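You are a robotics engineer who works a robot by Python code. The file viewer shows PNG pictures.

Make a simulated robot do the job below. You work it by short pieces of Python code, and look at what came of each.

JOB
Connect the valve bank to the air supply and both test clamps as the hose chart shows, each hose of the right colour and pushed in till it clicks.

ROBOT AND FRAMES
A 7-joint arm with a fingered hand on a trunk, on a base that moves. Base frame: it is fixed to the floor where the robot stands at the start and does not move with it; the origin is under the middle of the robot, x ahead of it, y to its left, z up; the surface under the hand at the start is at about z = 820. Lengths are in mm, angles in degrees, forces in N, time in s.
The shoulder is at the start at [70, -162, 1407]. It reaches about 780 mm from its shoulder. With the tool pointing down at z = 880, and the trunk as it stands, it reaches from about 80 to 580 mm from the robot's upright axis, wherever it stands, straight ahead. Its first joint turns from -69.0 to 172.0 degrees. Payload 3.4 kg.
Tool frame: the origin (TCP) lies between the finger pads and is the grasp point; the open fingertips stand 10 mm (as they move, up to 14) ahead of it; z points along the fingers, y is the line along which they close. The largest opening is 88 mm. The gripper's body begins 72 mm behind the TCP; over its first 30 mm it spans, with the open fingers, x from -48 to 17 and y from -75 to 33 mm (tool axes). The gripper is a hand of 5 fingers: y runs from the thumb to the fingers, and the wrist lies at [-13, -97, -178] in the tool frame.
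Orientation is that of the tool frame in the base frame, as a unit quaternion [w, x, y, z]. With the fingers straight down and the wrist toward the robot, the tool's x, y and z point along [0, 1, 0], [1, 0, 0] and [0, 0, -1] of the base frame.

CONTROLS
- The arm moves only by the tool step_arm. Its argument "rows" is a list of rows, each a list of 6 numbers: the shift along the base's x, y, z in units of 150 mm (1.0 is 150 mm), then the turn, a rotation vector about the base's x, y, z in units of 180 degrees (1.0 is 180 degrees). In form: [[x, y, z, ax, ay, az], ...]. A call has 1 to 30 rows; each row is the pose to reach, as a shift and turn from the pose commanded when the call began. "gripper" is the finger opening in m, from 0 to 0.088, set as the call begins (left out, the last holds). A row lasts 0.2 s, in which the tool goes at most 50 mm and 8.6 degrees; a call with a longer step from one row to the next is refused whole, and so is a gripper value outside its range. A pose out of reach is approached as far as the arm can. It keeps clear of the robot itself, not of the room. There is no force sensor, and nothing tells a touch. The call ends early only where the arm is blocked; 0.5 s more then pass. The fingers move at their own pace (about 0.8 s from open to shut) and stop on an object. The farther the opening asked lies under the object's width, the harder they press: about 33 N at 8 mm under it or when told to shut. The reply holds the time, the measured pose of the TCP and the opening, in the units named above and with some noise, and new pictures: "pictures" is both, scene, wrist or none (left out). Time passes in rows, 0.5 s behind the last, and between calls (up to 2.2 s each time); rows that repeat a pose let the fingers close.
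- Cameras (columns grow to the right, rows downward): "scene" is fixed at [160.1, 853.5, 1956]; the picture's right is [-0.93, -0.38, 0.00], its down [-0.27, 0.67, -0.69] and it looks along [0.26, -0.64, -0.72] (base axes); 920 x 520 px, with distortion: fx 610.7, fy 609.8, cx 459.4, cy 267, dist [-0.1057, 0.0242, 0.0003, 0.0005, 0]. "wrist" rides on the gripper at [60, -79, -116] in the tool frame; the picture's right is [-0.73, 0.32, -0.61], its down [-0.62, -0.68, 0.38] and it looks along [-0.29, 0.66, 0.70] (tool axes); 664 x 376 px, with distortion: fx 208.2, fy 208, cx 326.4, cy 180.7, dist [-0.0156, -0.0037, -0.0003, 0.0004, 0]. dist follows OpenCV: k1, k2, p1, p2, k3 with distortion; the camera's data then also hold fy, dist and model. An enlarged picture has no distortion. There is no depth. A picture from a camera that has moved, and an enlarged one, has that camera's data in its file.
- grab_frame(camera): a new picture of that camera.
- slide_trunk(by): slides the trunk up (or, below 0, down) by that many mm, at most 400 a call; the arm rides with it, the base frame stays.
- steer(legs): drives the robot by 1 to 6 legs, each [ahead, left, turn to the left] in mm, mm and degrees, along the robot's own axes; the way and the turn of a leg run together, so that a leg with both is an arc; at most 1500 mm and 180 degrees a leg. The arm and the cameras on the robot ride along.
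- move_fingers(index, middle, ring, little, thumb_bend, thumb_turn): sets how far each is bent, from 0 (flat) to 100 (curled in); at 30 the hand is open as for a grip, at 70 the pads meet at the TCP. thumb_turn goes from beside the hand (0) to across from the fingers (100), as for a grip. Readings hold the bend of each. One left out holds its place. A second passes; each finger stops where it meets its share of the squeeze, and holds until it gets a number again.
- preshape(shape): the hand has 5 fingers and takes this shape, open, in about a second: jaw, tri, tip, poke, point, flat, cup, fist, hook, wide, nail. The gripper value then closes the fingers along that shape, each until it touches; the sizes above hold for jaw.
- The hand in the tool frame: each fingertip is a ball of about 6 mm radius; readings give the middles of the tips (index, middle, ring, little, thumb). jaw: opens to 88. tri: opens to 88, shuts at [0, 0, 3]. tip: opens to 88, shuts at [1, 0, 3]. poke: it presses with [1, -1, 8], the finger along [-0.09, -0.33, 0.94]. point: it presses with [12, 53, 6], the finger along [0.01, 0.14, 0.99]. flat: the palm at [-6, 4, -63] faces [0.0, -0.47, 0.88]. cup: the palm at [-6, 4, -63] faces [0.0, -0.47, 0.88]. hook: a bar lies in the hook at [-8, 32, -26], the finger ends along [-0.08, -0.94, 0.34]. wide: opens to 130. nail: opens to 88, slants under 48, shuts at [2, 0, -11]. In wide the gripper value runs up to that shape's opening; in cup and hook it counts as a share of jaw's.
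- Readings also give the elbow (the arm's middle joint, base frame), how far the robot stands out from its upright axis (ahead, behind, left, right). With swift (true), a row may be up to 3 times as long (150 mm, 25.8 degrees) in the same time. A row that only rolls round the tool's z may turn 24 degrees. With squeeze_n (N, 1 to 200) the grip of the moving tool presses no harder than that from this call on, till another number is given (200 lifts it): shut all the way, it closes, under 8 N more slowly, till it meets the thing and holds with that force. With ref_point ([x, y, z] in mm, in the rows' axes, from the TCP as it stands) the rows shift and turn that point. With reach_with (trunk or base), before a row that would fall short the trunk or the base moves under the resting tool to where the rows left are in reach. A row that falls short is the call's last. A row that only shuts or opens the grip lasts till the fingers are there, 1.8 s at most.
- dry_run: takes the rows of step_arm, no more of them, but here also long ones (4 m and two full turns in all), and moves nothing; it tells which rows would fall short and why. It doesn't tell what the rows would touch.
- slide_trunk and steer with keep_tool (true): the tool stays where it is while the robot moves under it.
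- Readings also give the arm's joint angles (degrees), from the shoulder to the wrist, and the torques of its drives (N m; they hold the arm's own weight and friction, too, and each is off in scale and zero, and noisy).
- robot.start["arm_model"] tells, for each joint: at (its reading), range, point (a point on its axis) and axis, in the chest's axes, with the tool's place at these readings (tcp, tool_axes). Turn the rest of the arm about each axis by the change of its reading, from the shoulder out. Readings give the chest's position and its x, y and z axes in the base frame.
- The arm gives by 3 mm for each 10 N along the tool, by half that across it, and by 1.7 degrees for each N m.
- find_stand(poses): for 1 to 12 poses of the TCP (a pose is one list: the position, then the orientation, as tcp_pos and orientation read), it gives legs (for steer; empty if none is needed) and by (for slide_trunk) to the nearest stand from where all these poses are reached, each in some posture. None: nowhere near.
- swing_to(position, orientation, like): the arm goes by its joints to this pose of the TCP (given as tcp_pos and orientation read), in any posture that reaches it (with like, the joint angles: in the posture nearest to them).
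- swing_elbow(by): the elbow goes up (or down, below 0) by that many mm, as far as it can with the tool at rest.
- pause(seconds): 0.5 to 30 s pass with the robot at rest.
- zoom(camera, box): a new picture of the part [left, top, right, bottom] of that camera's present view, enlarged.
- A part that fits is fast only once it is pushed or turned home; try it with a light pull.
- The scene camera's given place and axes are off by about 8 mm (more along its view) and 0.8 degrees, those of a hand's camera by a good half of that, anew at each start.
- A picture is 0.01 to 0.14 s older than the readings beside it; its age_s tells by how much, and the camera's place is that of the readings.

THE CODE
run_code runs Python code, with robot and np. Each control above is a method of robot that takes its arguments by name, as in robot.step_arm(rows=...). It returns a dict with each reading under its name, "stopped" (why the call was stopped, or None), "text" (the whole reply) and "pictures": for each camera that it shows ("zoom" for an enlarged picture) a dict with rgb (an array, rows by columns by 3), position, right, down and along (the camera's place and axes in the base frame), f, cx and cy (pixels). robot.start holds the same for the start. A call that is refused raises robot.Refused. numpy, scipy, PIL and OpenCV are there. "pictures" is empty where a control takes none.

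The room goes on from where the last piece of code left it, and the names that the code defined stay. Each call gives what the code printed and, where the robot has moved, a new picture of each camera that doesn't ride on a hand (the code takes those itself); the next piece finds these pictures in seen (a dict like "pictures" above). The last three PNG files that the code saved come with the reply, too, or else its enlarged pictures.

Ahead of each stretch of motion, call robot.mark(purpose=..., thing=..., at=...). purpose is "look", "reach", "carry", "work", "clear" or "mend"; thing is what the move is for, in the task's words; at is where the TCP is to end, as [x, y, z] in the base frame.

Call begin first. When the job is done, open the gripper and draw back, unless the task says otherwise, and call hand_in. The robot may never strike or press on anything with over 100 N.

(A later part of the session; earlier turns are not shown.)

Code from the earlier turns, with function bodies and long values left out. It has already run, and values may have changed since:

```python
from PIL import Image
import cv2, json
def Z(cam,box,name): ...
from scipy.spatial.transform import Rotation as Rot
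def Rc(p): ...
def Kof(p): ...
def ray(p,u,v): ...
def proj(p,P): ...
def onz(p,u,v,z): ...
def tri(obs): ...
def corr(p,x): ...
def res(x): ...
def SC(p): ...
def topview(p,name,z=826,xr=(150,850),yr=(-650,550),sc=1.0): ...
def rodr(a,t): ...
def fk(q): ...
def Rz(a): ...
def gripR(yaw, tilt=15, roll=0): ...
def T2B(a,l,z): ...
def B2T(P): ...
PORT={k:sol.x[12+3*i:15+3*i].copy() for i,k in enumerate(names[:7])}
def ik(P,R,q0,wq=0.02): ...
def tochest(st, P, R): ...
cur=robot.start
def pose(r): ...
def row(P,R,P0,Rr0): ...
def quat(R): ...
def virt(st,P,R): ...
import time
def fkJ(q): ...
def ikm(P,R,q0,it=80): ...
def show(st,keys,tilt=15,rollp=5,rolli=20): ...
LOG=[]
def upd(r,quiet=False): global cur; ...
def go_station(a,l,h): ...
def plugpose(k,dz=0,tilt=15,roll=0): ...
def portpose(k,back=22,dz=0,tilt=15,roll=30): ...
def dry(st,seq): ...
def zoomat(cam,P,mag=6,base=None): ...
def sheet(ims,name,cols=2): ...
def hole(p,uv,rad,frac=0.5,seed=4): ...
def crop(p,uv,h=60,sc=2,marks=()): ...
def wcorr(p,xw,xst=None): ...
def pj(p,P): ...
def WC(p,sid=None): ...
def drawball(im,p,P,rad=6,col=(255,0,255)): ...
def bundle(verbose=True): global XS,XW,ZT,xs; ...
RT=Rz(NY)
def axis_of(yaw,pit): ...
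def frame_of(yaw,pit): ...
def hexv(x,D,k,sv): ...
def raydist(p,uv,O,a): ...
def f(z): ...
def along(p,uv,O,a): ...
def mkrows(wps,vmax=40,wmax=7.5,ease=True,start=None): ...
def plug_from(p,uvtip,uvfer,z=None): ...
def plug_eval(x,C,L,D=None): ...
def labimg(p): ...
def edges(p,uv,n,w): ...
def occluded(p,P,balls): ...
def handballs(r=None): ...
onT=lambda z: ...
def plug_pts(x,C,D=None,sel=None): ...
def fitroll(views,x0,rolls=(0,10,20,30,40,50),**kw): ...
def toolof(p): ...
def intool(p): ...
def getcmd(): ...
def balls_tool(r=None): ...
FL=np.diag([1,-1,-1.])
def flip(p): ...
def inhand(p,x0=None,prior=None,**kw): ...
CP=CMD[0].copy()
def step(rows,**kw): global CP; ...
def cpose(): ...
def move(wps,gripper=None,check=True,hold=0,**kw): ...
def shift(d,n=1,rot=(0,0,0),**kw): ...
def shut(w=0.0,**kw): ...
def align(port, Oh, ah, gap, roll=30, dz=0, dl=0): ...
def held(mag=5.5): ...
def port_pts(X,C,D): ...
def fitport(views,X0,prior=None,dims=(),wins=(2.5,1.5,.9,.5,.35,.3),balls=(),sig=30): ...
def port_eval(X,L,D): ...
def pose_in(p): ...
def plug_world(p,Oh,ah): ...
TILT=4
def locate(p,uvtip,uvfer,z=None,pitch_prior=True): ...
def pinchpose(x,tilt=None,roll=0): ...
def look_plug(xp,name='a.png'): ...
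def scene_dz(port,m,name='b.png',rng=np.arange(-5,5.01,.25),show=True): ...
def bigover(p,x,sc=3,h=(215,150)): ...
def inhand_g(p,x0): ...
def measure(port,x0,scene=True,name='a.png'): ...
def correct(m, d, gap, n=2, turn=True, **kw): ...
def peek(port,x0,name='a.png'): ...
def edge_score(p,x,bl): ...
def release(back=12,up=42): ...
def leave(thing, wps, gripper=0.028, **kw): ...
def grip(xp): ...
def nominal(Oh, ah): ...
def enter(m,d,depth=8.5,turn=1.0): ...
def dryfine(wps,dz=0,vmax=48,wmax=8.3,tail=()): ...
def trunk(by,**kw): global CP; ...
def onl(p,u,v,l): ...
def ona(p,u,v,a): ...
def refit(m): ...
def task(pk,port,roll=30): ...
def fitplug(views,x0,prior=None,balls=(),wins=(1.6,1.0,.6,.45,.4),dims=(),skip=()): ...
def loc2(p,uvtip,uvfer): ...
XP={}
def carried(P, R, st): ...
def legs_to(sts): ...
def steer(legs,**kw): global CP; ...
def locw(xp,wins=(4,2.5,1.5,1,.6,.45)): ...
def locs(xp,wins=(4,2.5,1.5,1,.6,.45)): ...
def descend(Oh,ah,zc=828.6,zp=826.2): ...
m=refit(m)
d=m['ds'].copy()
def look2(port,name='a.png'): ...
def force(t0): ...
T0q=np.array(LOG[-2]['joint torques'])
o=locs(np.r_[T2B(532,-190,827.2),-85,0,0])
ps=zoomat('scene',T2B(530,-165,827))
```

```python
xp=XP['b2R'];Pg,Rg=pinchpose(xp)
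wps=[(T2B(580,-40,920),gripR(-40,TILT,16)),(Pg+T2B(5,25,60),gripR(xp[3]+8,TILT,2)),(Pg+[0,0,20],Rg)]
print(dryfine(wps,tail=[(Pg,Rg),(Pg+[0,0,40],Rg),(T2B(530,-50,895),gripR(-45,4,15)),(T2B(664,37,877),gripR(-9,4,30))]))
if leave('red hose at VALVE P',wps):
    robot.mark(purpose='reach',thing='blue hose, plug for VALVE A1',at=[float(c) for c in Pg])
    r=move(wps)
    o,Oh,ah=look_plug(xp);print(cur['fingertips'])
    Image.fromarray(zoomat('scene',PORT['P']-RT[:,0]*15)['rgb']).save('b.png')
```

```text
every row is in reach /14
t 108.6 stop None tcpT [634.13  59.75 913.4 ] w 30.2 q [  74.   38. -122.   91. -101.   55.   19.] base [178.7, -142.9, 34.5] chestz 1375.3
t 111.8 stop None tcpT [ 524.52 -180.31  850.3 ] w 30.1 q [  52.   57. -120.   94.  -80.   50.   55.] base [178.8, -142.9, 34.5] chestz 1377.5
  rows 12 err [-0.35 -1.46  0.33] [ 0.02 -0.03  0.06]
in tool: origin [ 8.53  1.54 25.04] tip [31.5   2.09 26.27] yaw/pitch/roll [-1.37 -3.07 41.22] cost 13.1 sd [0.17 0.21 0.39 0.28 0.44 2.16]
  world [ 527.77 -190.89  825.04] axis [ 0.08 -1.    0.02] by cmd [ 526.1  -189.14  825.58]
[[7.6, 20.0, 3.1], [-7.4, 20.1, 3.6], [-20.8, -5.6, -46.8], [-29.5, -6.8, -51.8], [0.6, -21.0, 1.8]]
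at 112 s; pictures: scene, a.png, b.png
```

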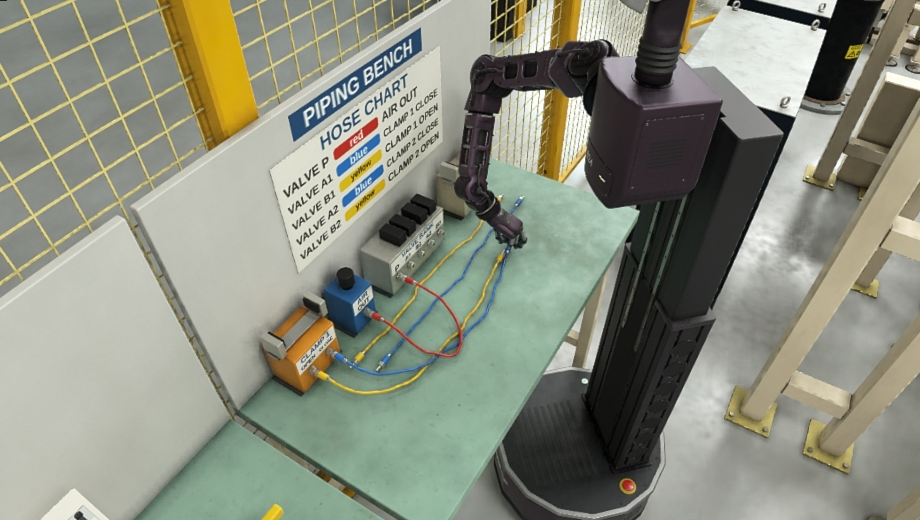

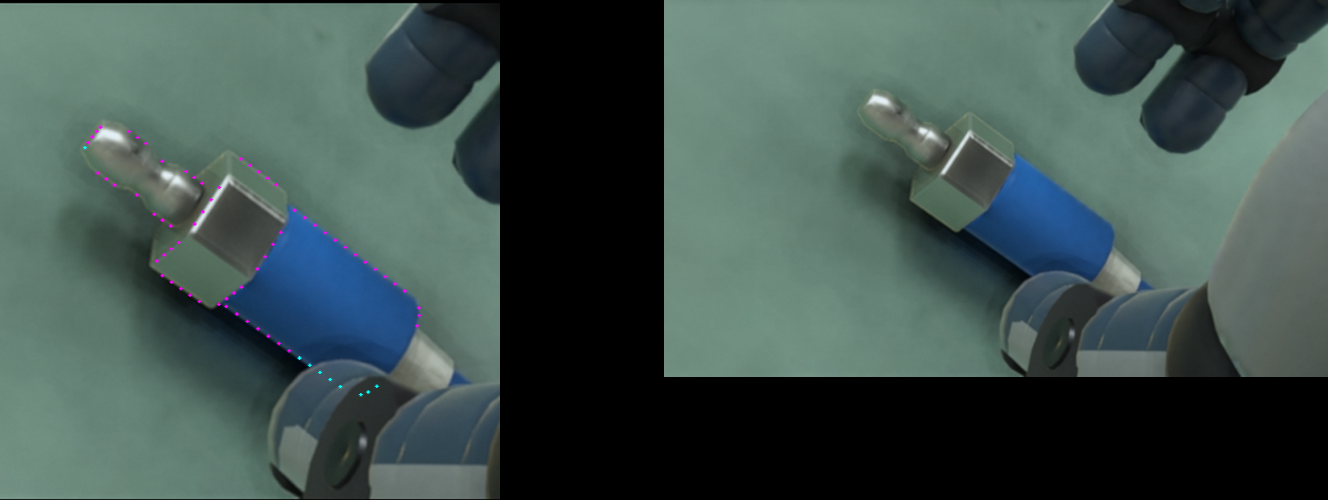

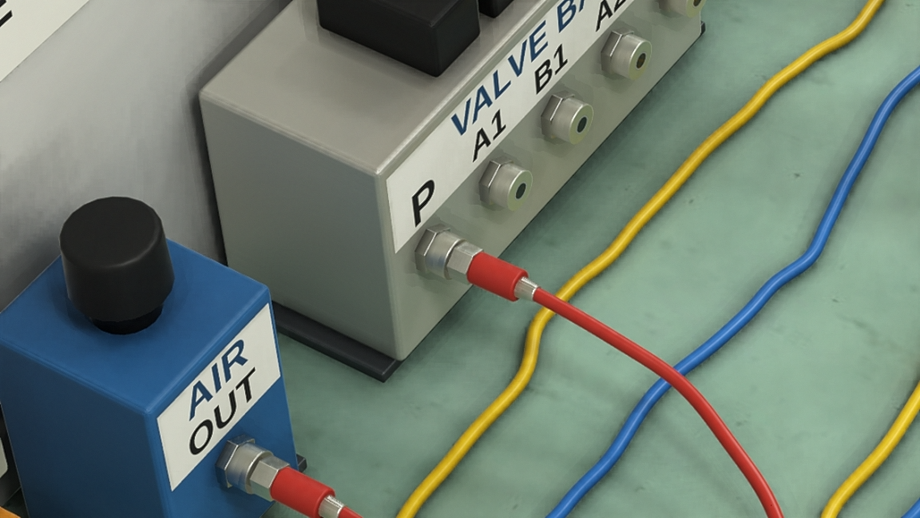

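```python
WANT=np.array([11.2,-0.7,3.6])
def grip(xp):
    shut(squeeze_n=12)
    if cur['width']>11.5: step([[0,0,1.2/150,0,0,0]]*2,gripper=0.0);print(cur['fingertips'])
    P,R=pose(cur);pw=held();at=FL@R.T@axis_of(xp[3],0)
    o,Oh,ah=inhand_g(pw,np.r_[FL@WANT,np.degrees(np.arctan2(at[1],at[0])),np.degrees(np.arcsin(at[2])),xp[5]]);sheet(o[4]+[pw],'a.png',2);return o,Oh,ah
print(cur['joint torques']);descend(Oh,ah,zc=829.5)
xp[5]=42
o,Oh,ah=grip(xp)
```

```text
[6.16, 5.5, 1.56, 2.41, 0.23, 0.37, -0.06]
down by [ -2.19   0.49 -20.47]
t 112.7 stop None tcpT [ 521.8  -179.13  830.3 ] w 30.2 q [  49.   54. -119.   89.  -78.   49.   53.] base [178.8, -142.9, 34.5] chestz 1377.6
[5.76, 5.28, 1.92, 1.63, 0.12, 0.01, -0.14]
t 114.3 stop None tcpT [ 522.34 -179.35  829.8 ] w 11.2 q [  49.   54. -119.   89.  -79.   49.   53.] base [178.8, -142.9, 34.5] chestz 1377.5
[68.0, 68.0, 96.0, 97.0, 63.0, 100.0] [[8.3, 8.1, 3.2], [-7.0, 8.9, 1.8], [-20.9, -5.9, -48.5], [-29.3, -6.6, -52.9], [0.3, -12.6, 2.2]]
in hand: origin [12.57 -2.93  3.31] tip [35.51 -4.03  4.52] yaw/pitch/roll [ 2.74 -3.02 53.07] cost 9.0 at pinch [ 0.   -2.33  2.65] tips z [3.2 1.8 2.2]
at 114 s; pictures: scene, a.png
```

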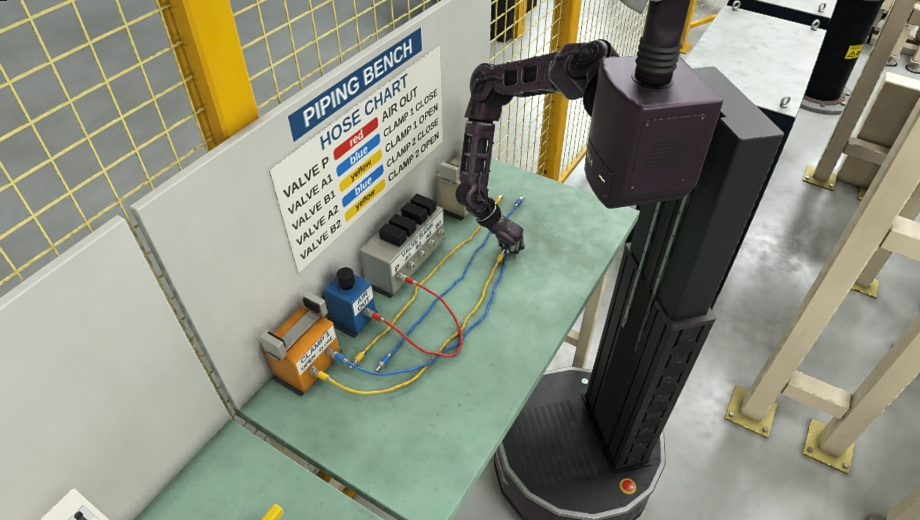

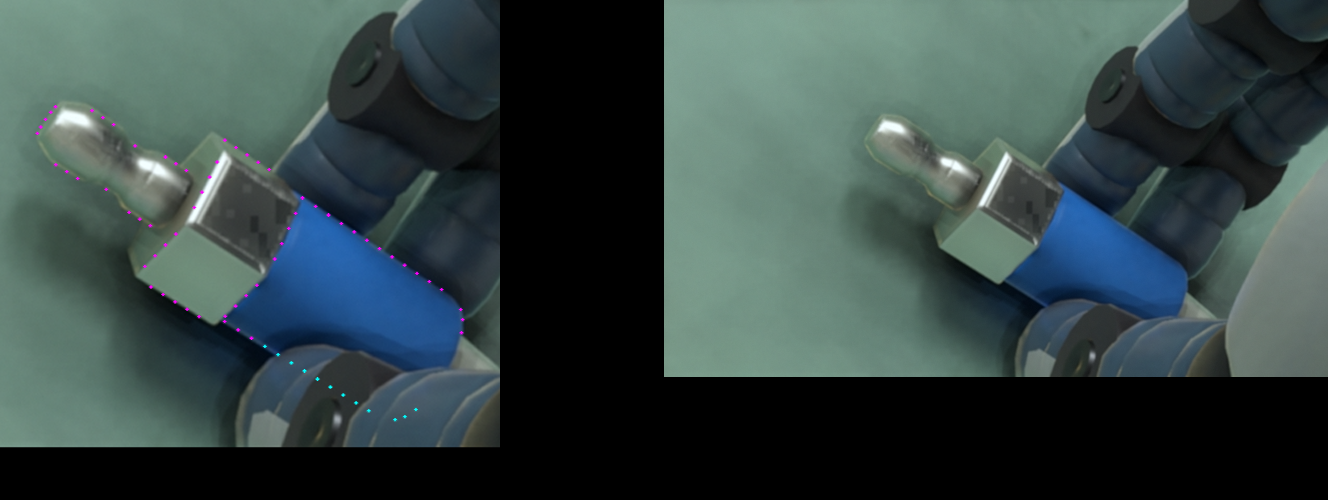

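```python
robot.mark(purpose='carry',thing='blue hose, plug for VALVE A1',at=[float(c) for c in align('A1',Oh,ah,0)[0]])
P0,R0_=cpose();Pa,Ra=align('A1',Oh,ah,9,dl=-1.2)
wps=[(P0+T2B(-2,2,24),R0_,14),(T2B(505,-95,890),gripR(-58,TILT,10)),(T2B(535,-5,890),gripR(-32,TILT,20)),(T2B(588,33,882),gripR(-15,TILT,28)),(Pa,Ra,20)]
r=move(wps);print(r['fingertips'])
m=measure('A1',o[0]);m=refit(m)
```

```text
t 118.7 stop None tcpT [626.42  36.43 876.  ] w 8.7 q [  69.   38. -124.   91. -112.   53.   24.] base [178.8, -142.9, 34.5] chestz 1376.5
  rows 16 err [-1.94  1.27 -0.64] [-0.08 -0.09 -0.22]
[[7.8, 5.4, 3.1], [-7.7, 8.5, 3.0], [-21.1, -4.4, -54.2], [-30.9, -4.8, -58.7], [-0.6, -13.9, 1.4]]
in hand: origin [12.79 -5.02  2.53] tip [35.56 -8.25  2.8 ] yaw/pitch/roll [ 8.07 -0.66 56.04] cost 23.1 at pinch [ 0.   -3.21  2.38] tips z [3.1 3.  1.4]
wrist: port [672.3   40.85 876.33] cost 6.8 | tip-port [-9.2   3.44  3.7 ] known height [-9.13  3.44  4.52] yaw,pitch [3.17 4.75]
scene: tip nearer to the wrist camera by -1.0 -> tip-port [-9.22  3.44  3.52] score 3.12 1.43
refit [12.52 -4.52  3.33] [ 8.23 -0.81 54.79] cost 12.0 at pinch [ 0.   -2.71  3.15] tip-port [-9.38  3.52  3.55] yaw,pitch [3.39 4.7 ]
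at 119 s; pictures: scene, a.png
```

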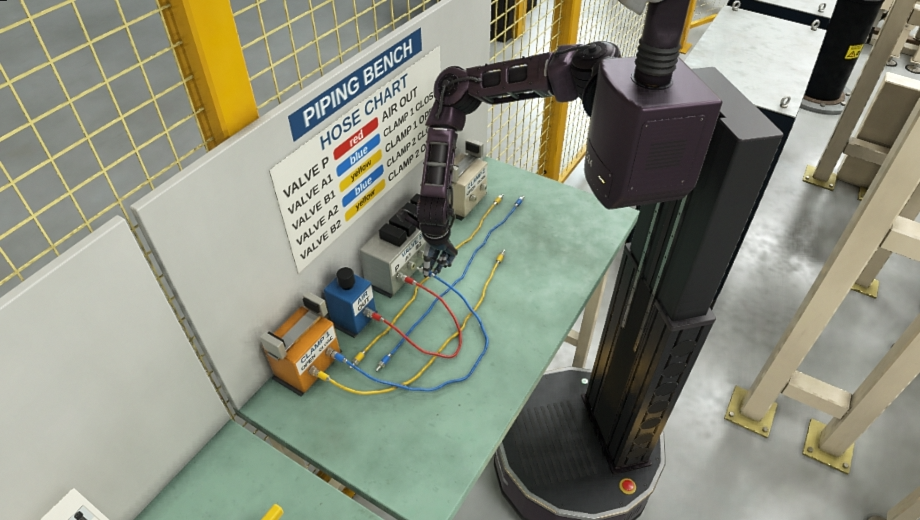

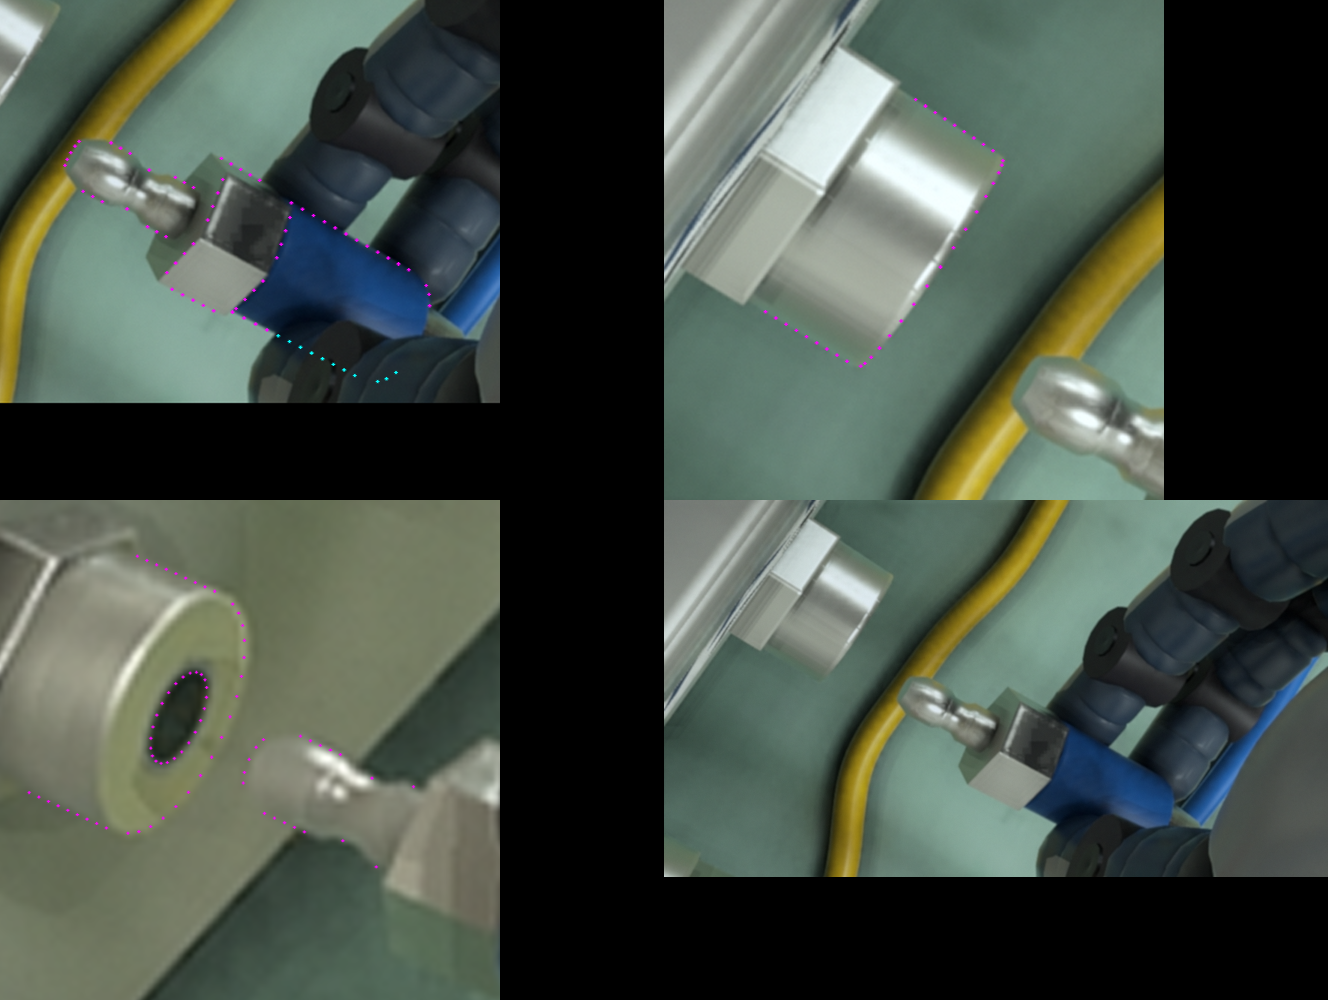

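```python
robot.mark(purpose='work',thing='blue hose into VALVE A1',at=[float(c) for c in CP+T2B(23,0,0)])
T0q=np.array(cur['joint torques'])
enter(m,m['d'],turn=0.7)
look2('A1');force(T0q)
```

```text
side shift [ 9.13 -2.03 -1.49] turn [ 0.52  3.25 -2.37]
t 120.2 stop None tcpT [641.96  31.73 873.6 ] w 9.2 q [  68.   39. -122.   86. -104.   51.   15.] base [178.7, -142.9, 34.5] chestz 1376.8
[[6.7, 6.4, 3.6], [-6.8, 7.5, 2.2], [-0.7, -11.9, 2.1]] [13.14, 4.56, 3.84, -1.32, -0.85, 0.25, 0.05] cmd [645.99  33.12 875.15] cam [641.22  33.79 874.33]
force on the work (a,l,z) [ 6.8 -0.1  2.5]
at 120 s; pictures: scene, a.png
```

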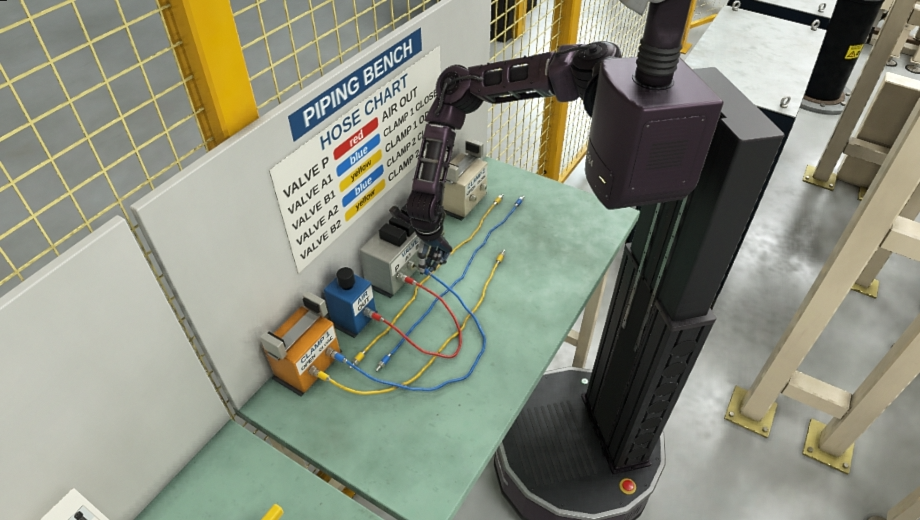

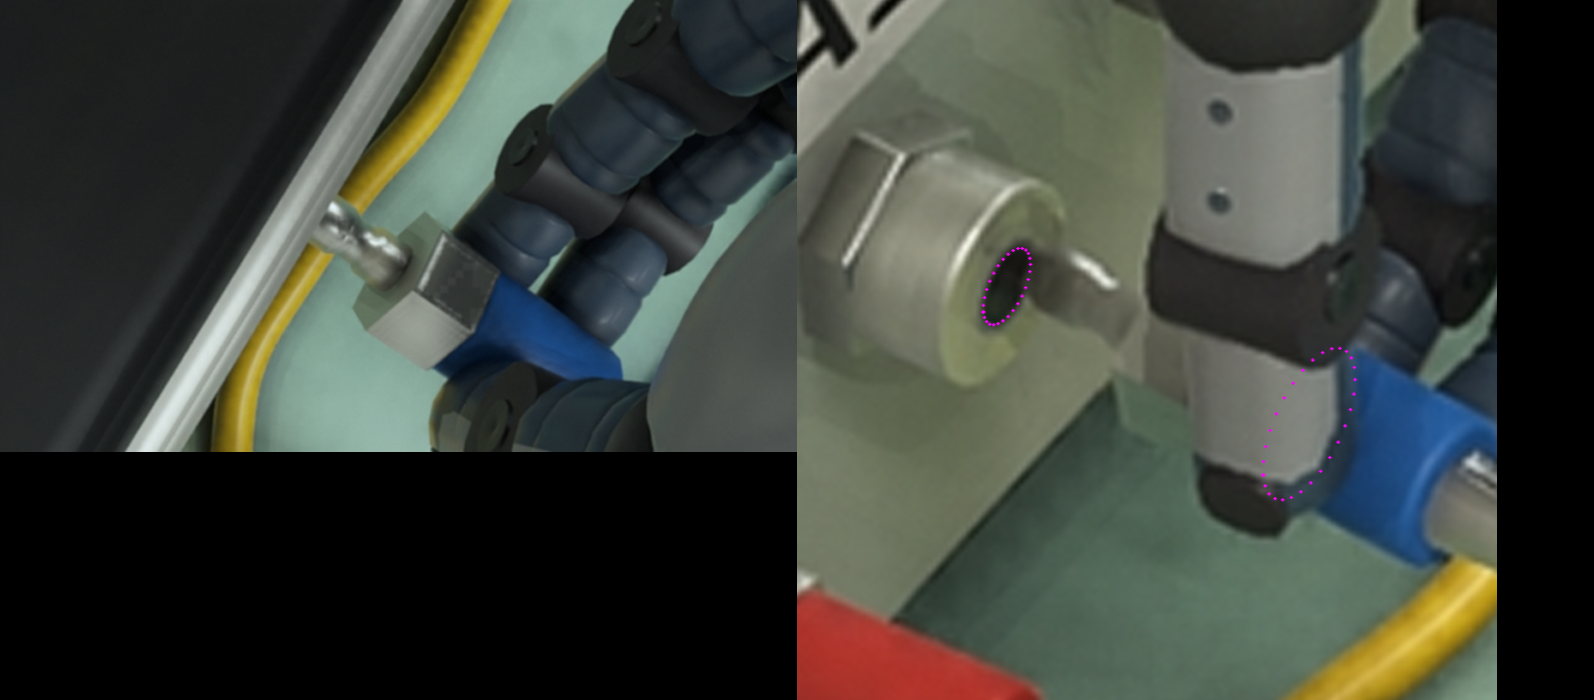

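```python
pw=held();x0=m['o'][0].copy();x0[3]=0;x0[1]=2.5
o,Oh,ah=inhand_g(pw,x0);O,a=plug_world(pw,Oh,ah);print('tip-port',B2T(O+a*23-PORT['A1']),B2T(a))
robot.mark(purpose='mend',thing='blue hose into VALVE A1',at=[float(c) for c in CP+T2B(-12,0,0)])
shift(T2B(-12,0,0),2);print(cur['fingertips'])
m=measure('A1',o[0]);m=refit(m)
```

```text
in hand: origin [9.6  0.04 9.03] tip [29.16  5.53 19.82] yaw/pitch/roll [-15.67 -27.96  43.49] cost 11.7 at pinch [ 0.   -2.65  3.74] tips z [3.6 2.2 2.1]
tip-port [ -3.3   -3.85 -22.3 ] [ 0.83 -0.06 -0.56]
t 121.3 stop None tcpT [633.54  33.72 874.8 ] w 8.8 q [  68.   39. -122.   88. -106.   52.   18.] base [178.9, -142.9, 34.5] chestz 1375.6
[[6.7, 6.4, 3.6], [-6.8, 7.5, 2.2], [-20.9, -2.6, -55.7], [-30.9, -4.8, -58.7], [1.2, -12.2, 1.6]]
in hand: origin [ 9.86  1.75 11.25] tip [27.36  9.85 23.78] yaw/pitch/roll [-24.83 -33.02   4.87] cost 10.5 at pinch [ 0.   -2.82  4.19] tips z [3.6 2.2 1.6]
wrist: port [673.57  39.19 872.79] cost 4.5 | tip-port [-11.58  -4.86 -24.81] known height [-12.12  -4.77 -27.53] yaw,pitch [ -8.76 -42.43]
scene: tip nearer to the wrist camera by 1.0 -> tip-port [-11.93  -4.81 -26.55] score 1.02 0.8
refit [10.18  1.15 10.3 ] [-25.22 -33.37   2.78] cost 9.6 at pinch [ 0.   -3.64  2.88] tip-port [-11.89  -4.78 -26.56] yaw,pitch [ -8.84 -42.91]
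at 121 s; pictures: scene, a.png
```

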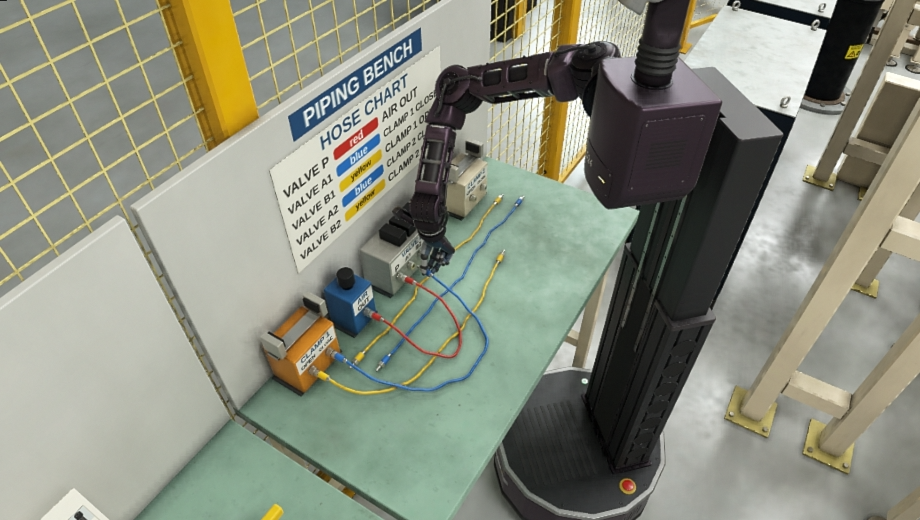

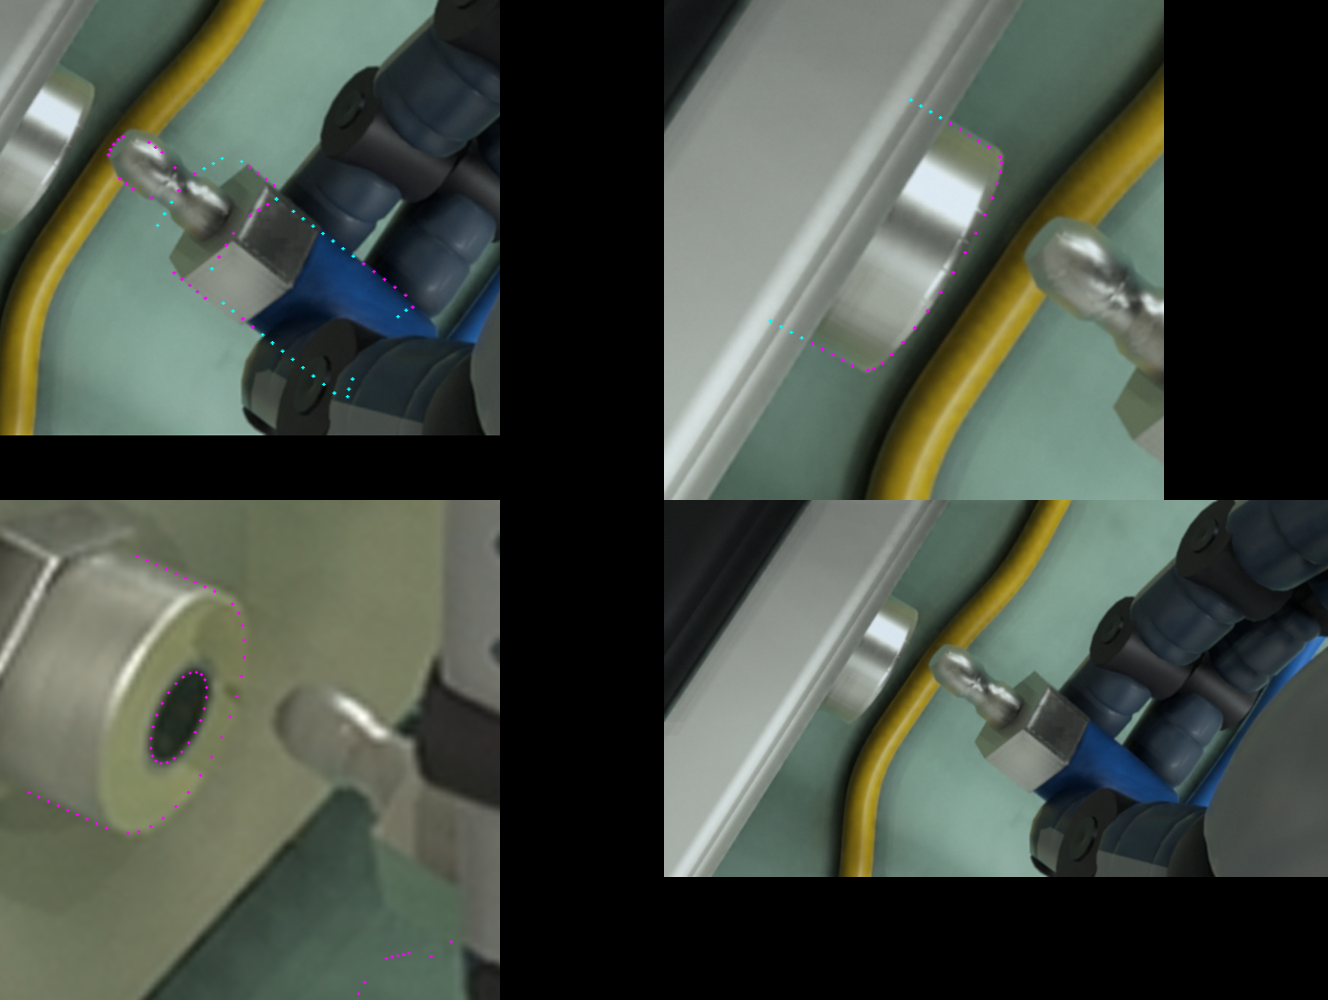

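```python
def edge_score2(p,x,bl,w=2.0):
    C=p['position'];L=plug_pts(x,C);P,T=plug_eval(x,C,L);uv=pj(p,P);t=pj(p,P+T*.01)-uv;t/=np.linalg.norm(t,axis=1)[:,None];n=np.c_[-t[:,1],t[:,0]]
    off,g=edges(p,uv,n,w);return np.mean(np.sqrt(np.minimum(g,40))[~occluded(p,P,bl)])
def inhand_g(p,x0,wide=True):
    F=np.array(cur['fingertips']);yc=((F[0,1]+F[1,1])/2+F[4,1])/2+0.1
    def prior(z):
        a=axis_of(z[3],z[4]);c=z[:3]-a*z[0]/a[0];return [(-c[1]-yc)/.15,(z[4]+3)/1.0]
    q=flip(intool(p));bl=[(FL@b,r) for b,r in balls_tool()];cands=[]
    for xo in np.arange(4,16.1,1.):
        for yw in range(-8,13,2):
            for zc in(1.5,2.5,3.5,4.5):
                a=axis_of(yw,-3);x=np.r_[np.array([0,-yc,-zc])+a*xo/a[0],yw,-3,x0[5]];cands.append((edge_score2(q,x,bl,4),x))
    cands.sort(key=lambda c:-c[0]);best=None
    for k,(sc,x) in enumerate(cands[:2]):
        for ro in(0,20,-20):
            xx=x.copy();xx[5]+=ro;o=fitplug([q],xx,balls=bl,prior=prior,wins=(1.2,.8,.5,.4));e=edge_score2(q,o[0],bl)
            if best is None or e>best[0]: best=(e,o)
    o=best[1];x=o[0];a=FL@axis_of(x[3],x[4]);O=FL@x[:3]
    print('in hand: origin',O,'tip',O+a*23,'yaw/pitch/roll',x[3:],'score',round(best[0],2),'at pinch',O-a*O[0]/a[0],'tips z',F[[0,1,4],2])
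    return o,O,a
t=time.time();m=measure('A1',np.array([7,3,-3,0,-3,55.]));m=refit(m);print(time.time()-t)
```

```text
in hand: origin [ 9.48 -2.63  3.82] tip [32.45 -2.59  2.66] yaw/pitch/roll [-0.09  2.89 54.16] score 3.38 at pinch [ 0.   -2.64  4.3 ] tips z [3.6 2.2 1.6]
wrist: port [674.03  39.01 874.79] cost 5.7 | tip-port [-6.08 -5.06 -2.49] known height [-6.23 -5.04 -3.21] yaw,pitch [-7.65  0.42]
scene: tip nearer to the wrist camera by 2.5 -> tip-port [-5.74 -5.12 -0.76] score 3.08 1.89
refit [10.16 -2.98  3.17] [ 2.04  6.55 53.92] cost 15.0 at pinch [ 0.   -2.62  4.34] tip-port [-5.6  -5.12 -0.8 ] yaw,pitch [-7.64  4.65]
8.023555755615234
at 121 s; pictures: a.png
```

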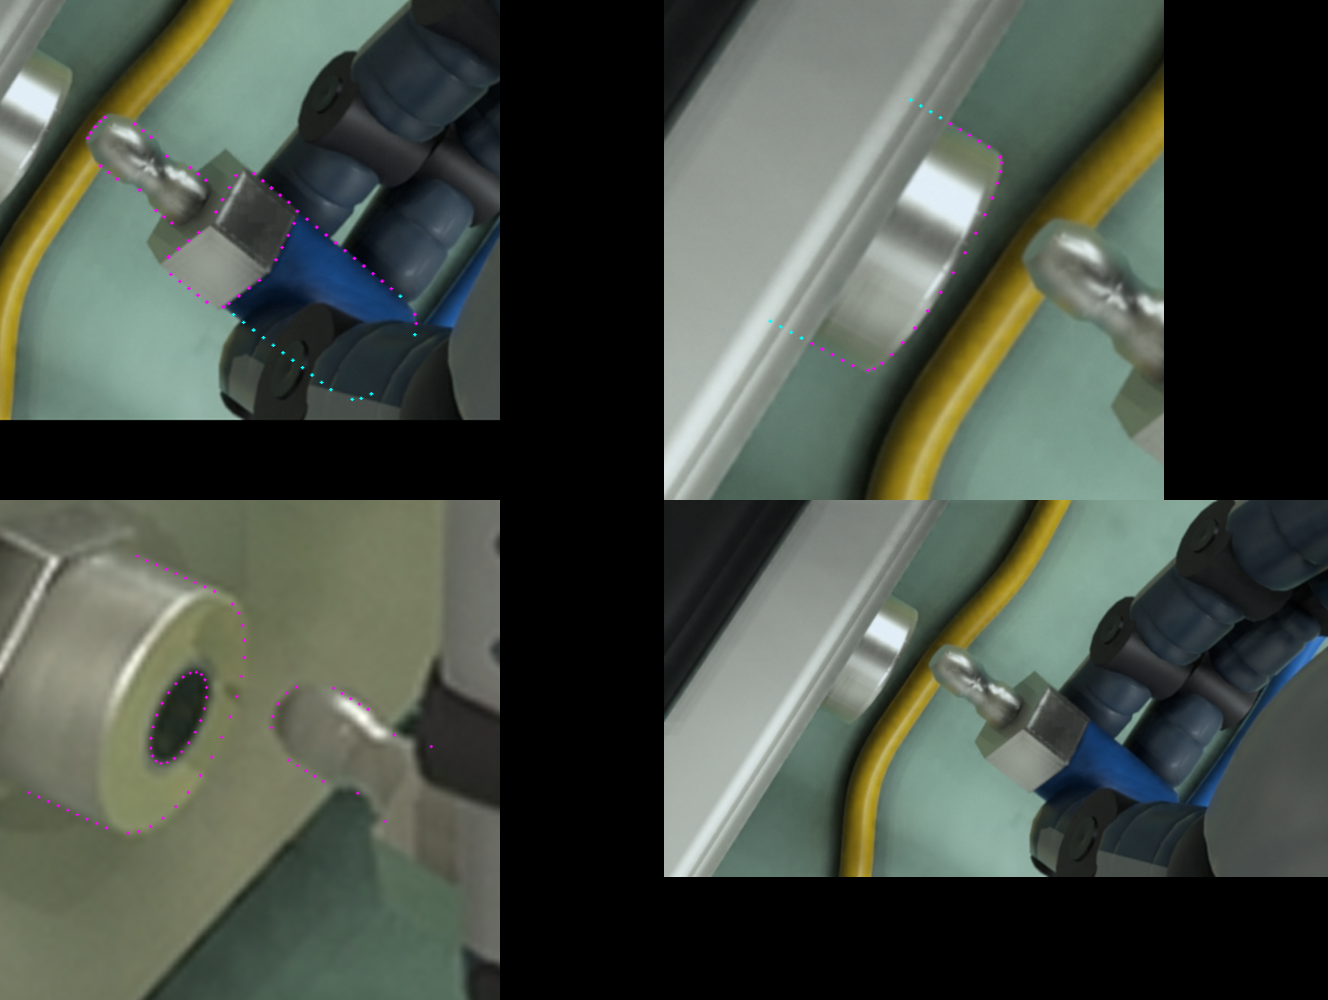

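```python
def correct(m,d,gap,n=2,turn=1.0,**kw):
    R=pose(cur)[1];tipv=R@(m['Oh']+m['ah']*23);a=m['a'];nrm=RT[:,0]
    rv=np.cross(a,nrm);rv=rv/np.linalg.norm(rv)*np.arcsin(np.linalg.norm(rv))*turn
    t=-d-nrm*gap+tipv-Rot.from_rotvec(rv).apply(tipv)
    print('shift',B2T(t),'turn',np.degrees(rv));return shift(t,n,rot=np.degrees(rv),**kw)
m['a']=RT@axis_of(-7.6,2.5)
correct(m,m['d'],3.0,turn=0.85);print(cur['fingertips'])
m=measure('A1',m['o'][0]);m=refit(m)
```

```text
shift [2.84 1.38 2.03] turn [0.34 2.1  6.46]
t 122.1 stop None tcpT [637.07  35.71 876.6 ] w 8.7 q [  69.   39. -122.   86. -102.   52.    8.] base [178.8, -142.9, 34.5] chestz 1375.6
[[6.7, 6.4, 3.6], [-6.8, 7.5, 2.2], [-20.9, -2.6, -55.7], [-30.9, -4.8, -58.7], [1.2, -12.2, 1.6]]
in hand: origin [ 9.15 -2.7   3.81] tip [32.12 -2.72  2.59] yaw/pitch/roll [ 0.04  3.05 55.77] score 3.31 at pinch [ 0.  -2.7  4.3] tips z [3.6 2.2 1.6]
wrist: port [678.85  41.48 904.69] cost 7.2 | tip-port [-12.38  -1.62 -31.91] known height [-5.17 -0.8  -2.73] yaw,pitch [-1.29 -1.52]
scene: tip nearer to the wrist camera by 3.0 -> tip-port [-4.46 -0.72  0.18] score 2.79 1.86
refit [10.   -3.41  2.59] [ 1.93  6.28 56.74] cost 12.2 at pinch [ 0.   -3.07  3.69] tip-port [-4.24 -0.78  0.11] yaw,pitch [-1.26  2.2 ]
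at 122 s; pictures: scene, a.png
```

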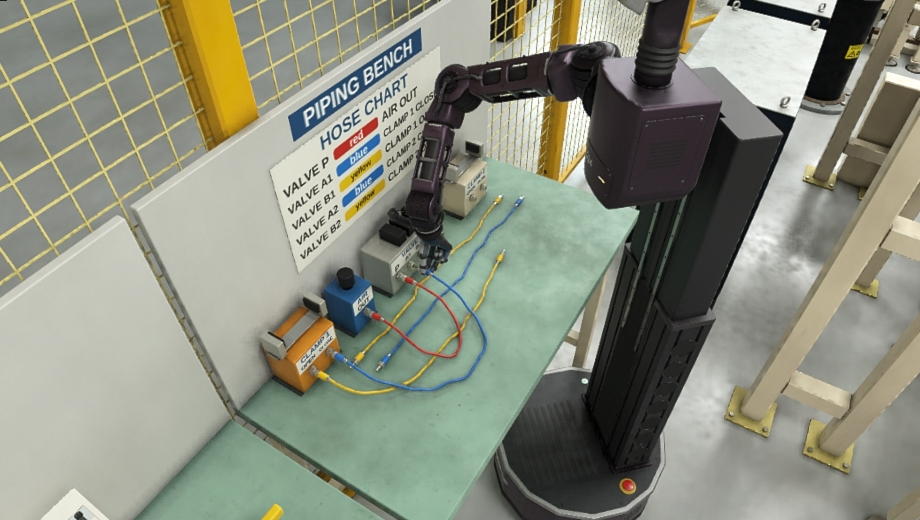

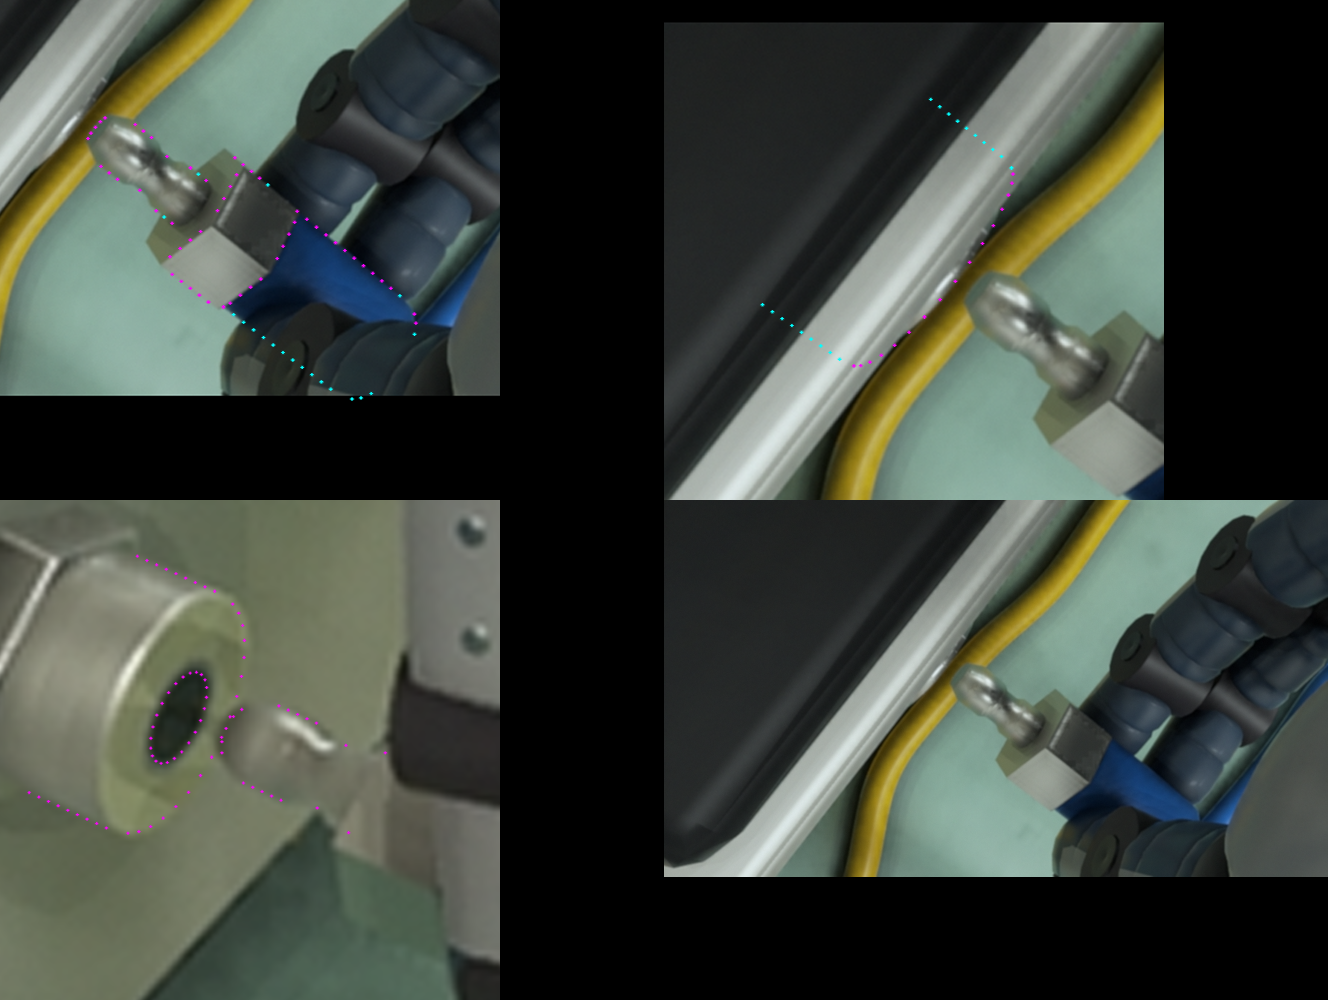

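```python
O,a=plug_world(m['pw'],m['Oh'],m['ah']);print('by camera pose',B2T(O+a*23-PORT['A1']))
robot.mark(purpose='work',thing='blue hose into VALVE A1',at=[float(c) for c in CP+T2B(18,0,0)])
T0q=np.array(cur['joint torques'])
step([list(T2B(k,0.5,0)/150)+[0,0,0] for k in(2,5,8.5,11.5)])
look2('A1');force(T0q)
```

```text
by camera pose [-5.8   0.19  0.11]
t 123.3 stop None tcpT [644.78  35.02 876.5 ] w 8.7 q [  69.   39. -121.   84. -100.   52.    5.] base [178.7, -142.9, 34.5] chestz 1377.1
[[6.7, 6.4, 3.6], [-7.6, 8.2, 2.4], [-1.2, -11.1, 3.1]] [12.25, 2.92, 4.11, -0.59, -0.44, 0.05, 0.01] cmd [648.33  35.01 877.19] cam [645.85  37.83 877.88]
force on the work (a,l,z) [ 4.   1.3 -0.4]
at 123 s; pictures: scene, a.png
```

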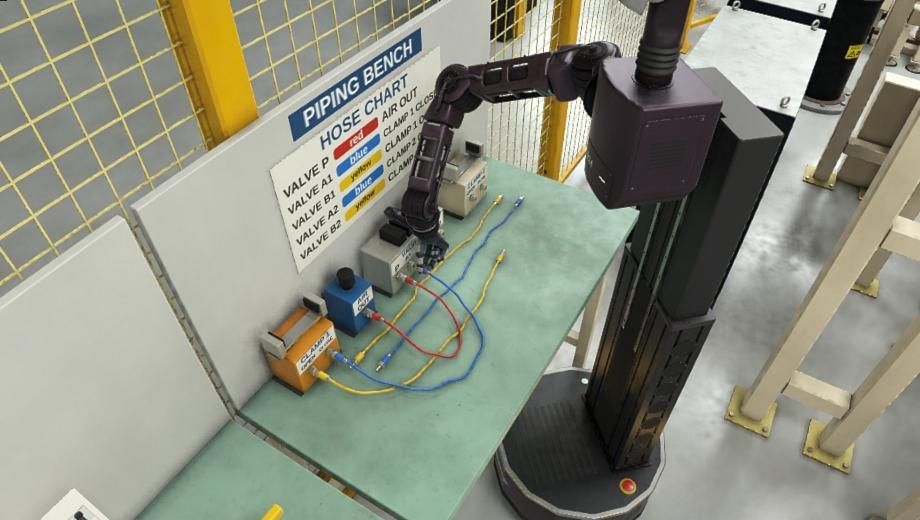

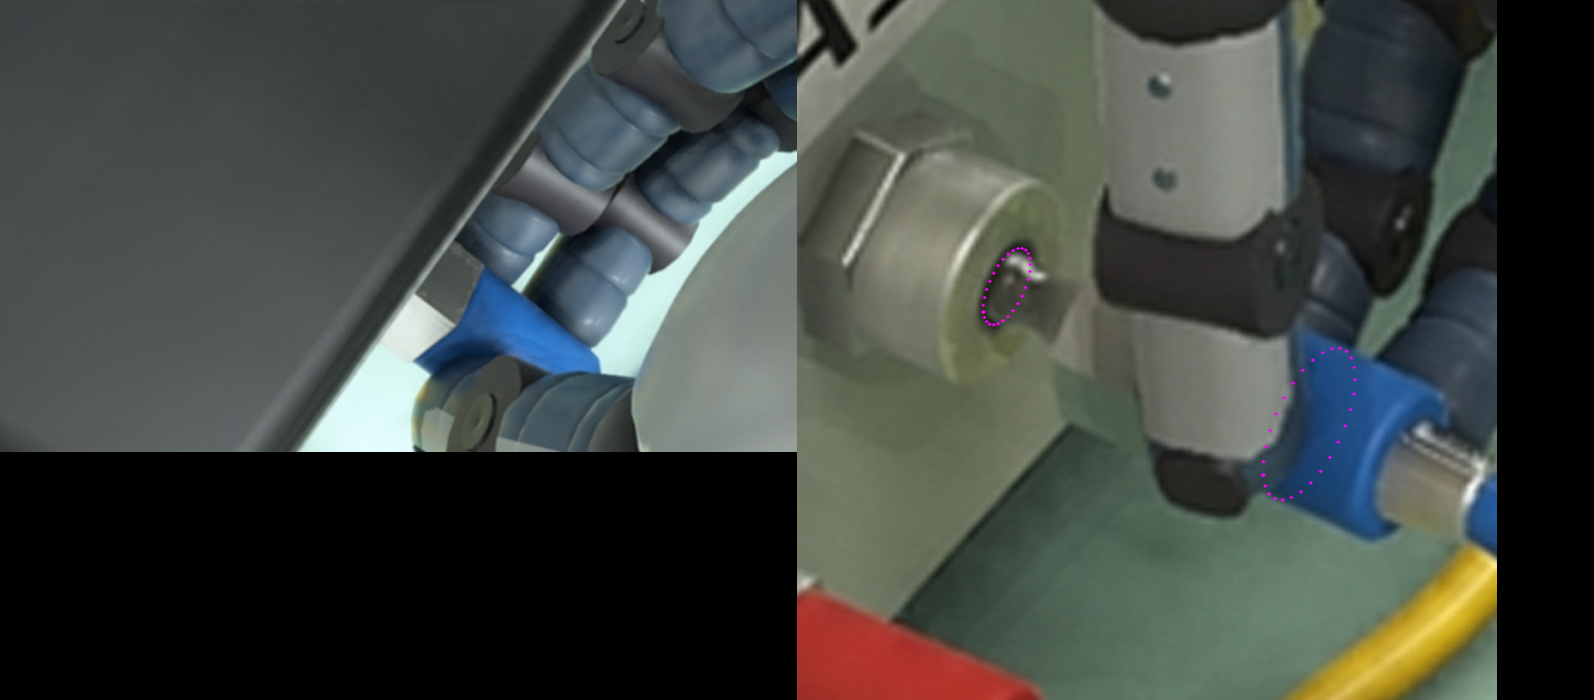

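```python
shift(T2B(18,0,0),5,squeeze_n=27,gripper=0.0)
look2('A1');force(T0q)
```

```text
t 124.8 stop None tcpT [655.93  33.66 876.3 ] w 6.0 q [  68.   39. -120.   80.  -97.   52.    0.] base [178.6, -142.9, 34.5] chestz 1376.2
[[6.7, 6.4, 3.6], [-6.9, 7.2, 2.1], [-1.7, -10.9, 1.2]] [18.26, 7.04, 5.24, -5.5, -2.41, -0.23, 0.32] cmd [666.33  35.01 877.19] cam [654.6   35.23 875.25]
force on the work (a,l,z) [17.   2.2  2.1]
at 125 s; pictures: scene, a.png
```

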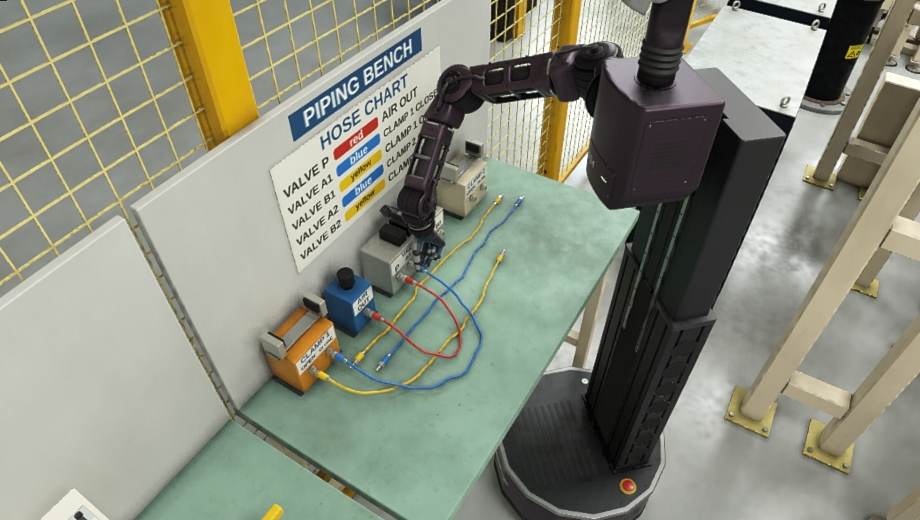

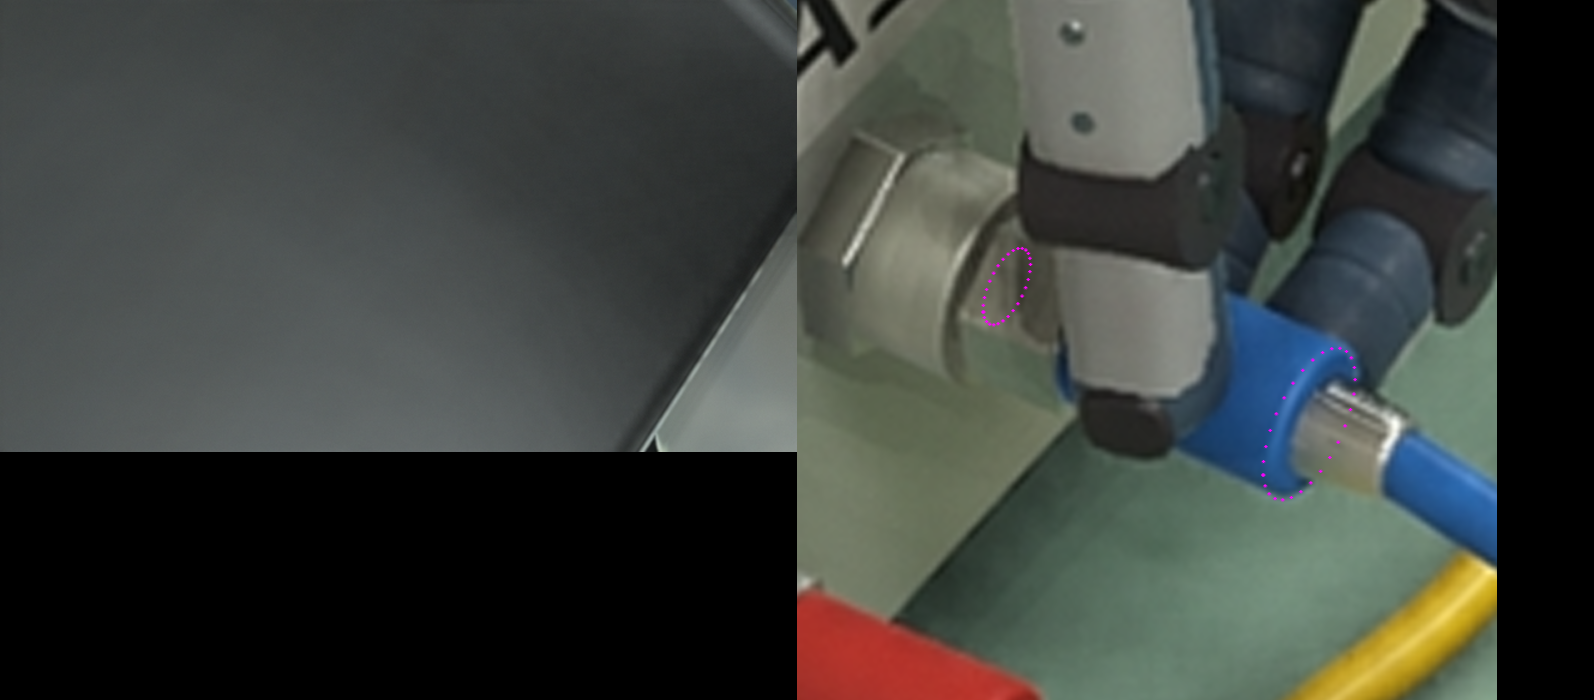

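```python
shift(T2B(-19,0,0),3)
look2('A1');force(T0q)
o=locs(XP['y2R']);XP['y2R']=o[0]
ps=zoomat('scene',T2B(530,-100,827),mag=4);sheet([o[4][0],ps],'b.png',2)
```

```text
t 125.9 stop None tcpT [653.63  36.03 877.6 ] w 5.9 q [  69.   40. -121.   84. -100.   52.    5.] base [179.1, -142.9, 34.5] chestz 1377.1
[[6.7, 6.4, 3.6], [-4.9, 6.6, 2.2], [1.5, -11.0, 0.9]] [7.61, -0.88, 3.14, 4.44, 1.39, 0.04, -0.38] cmd [647.33  35.01 877.19] cam [652.02  35.66 877.36]
force on the work (a,l,z) [-8.6  0.3  0.1]
scene [ 529.   -144.37  827.2 ] [-90.85   0.14  43.79] cost 17.9
at 126 s; pictures: scene, a.png, b.png
```

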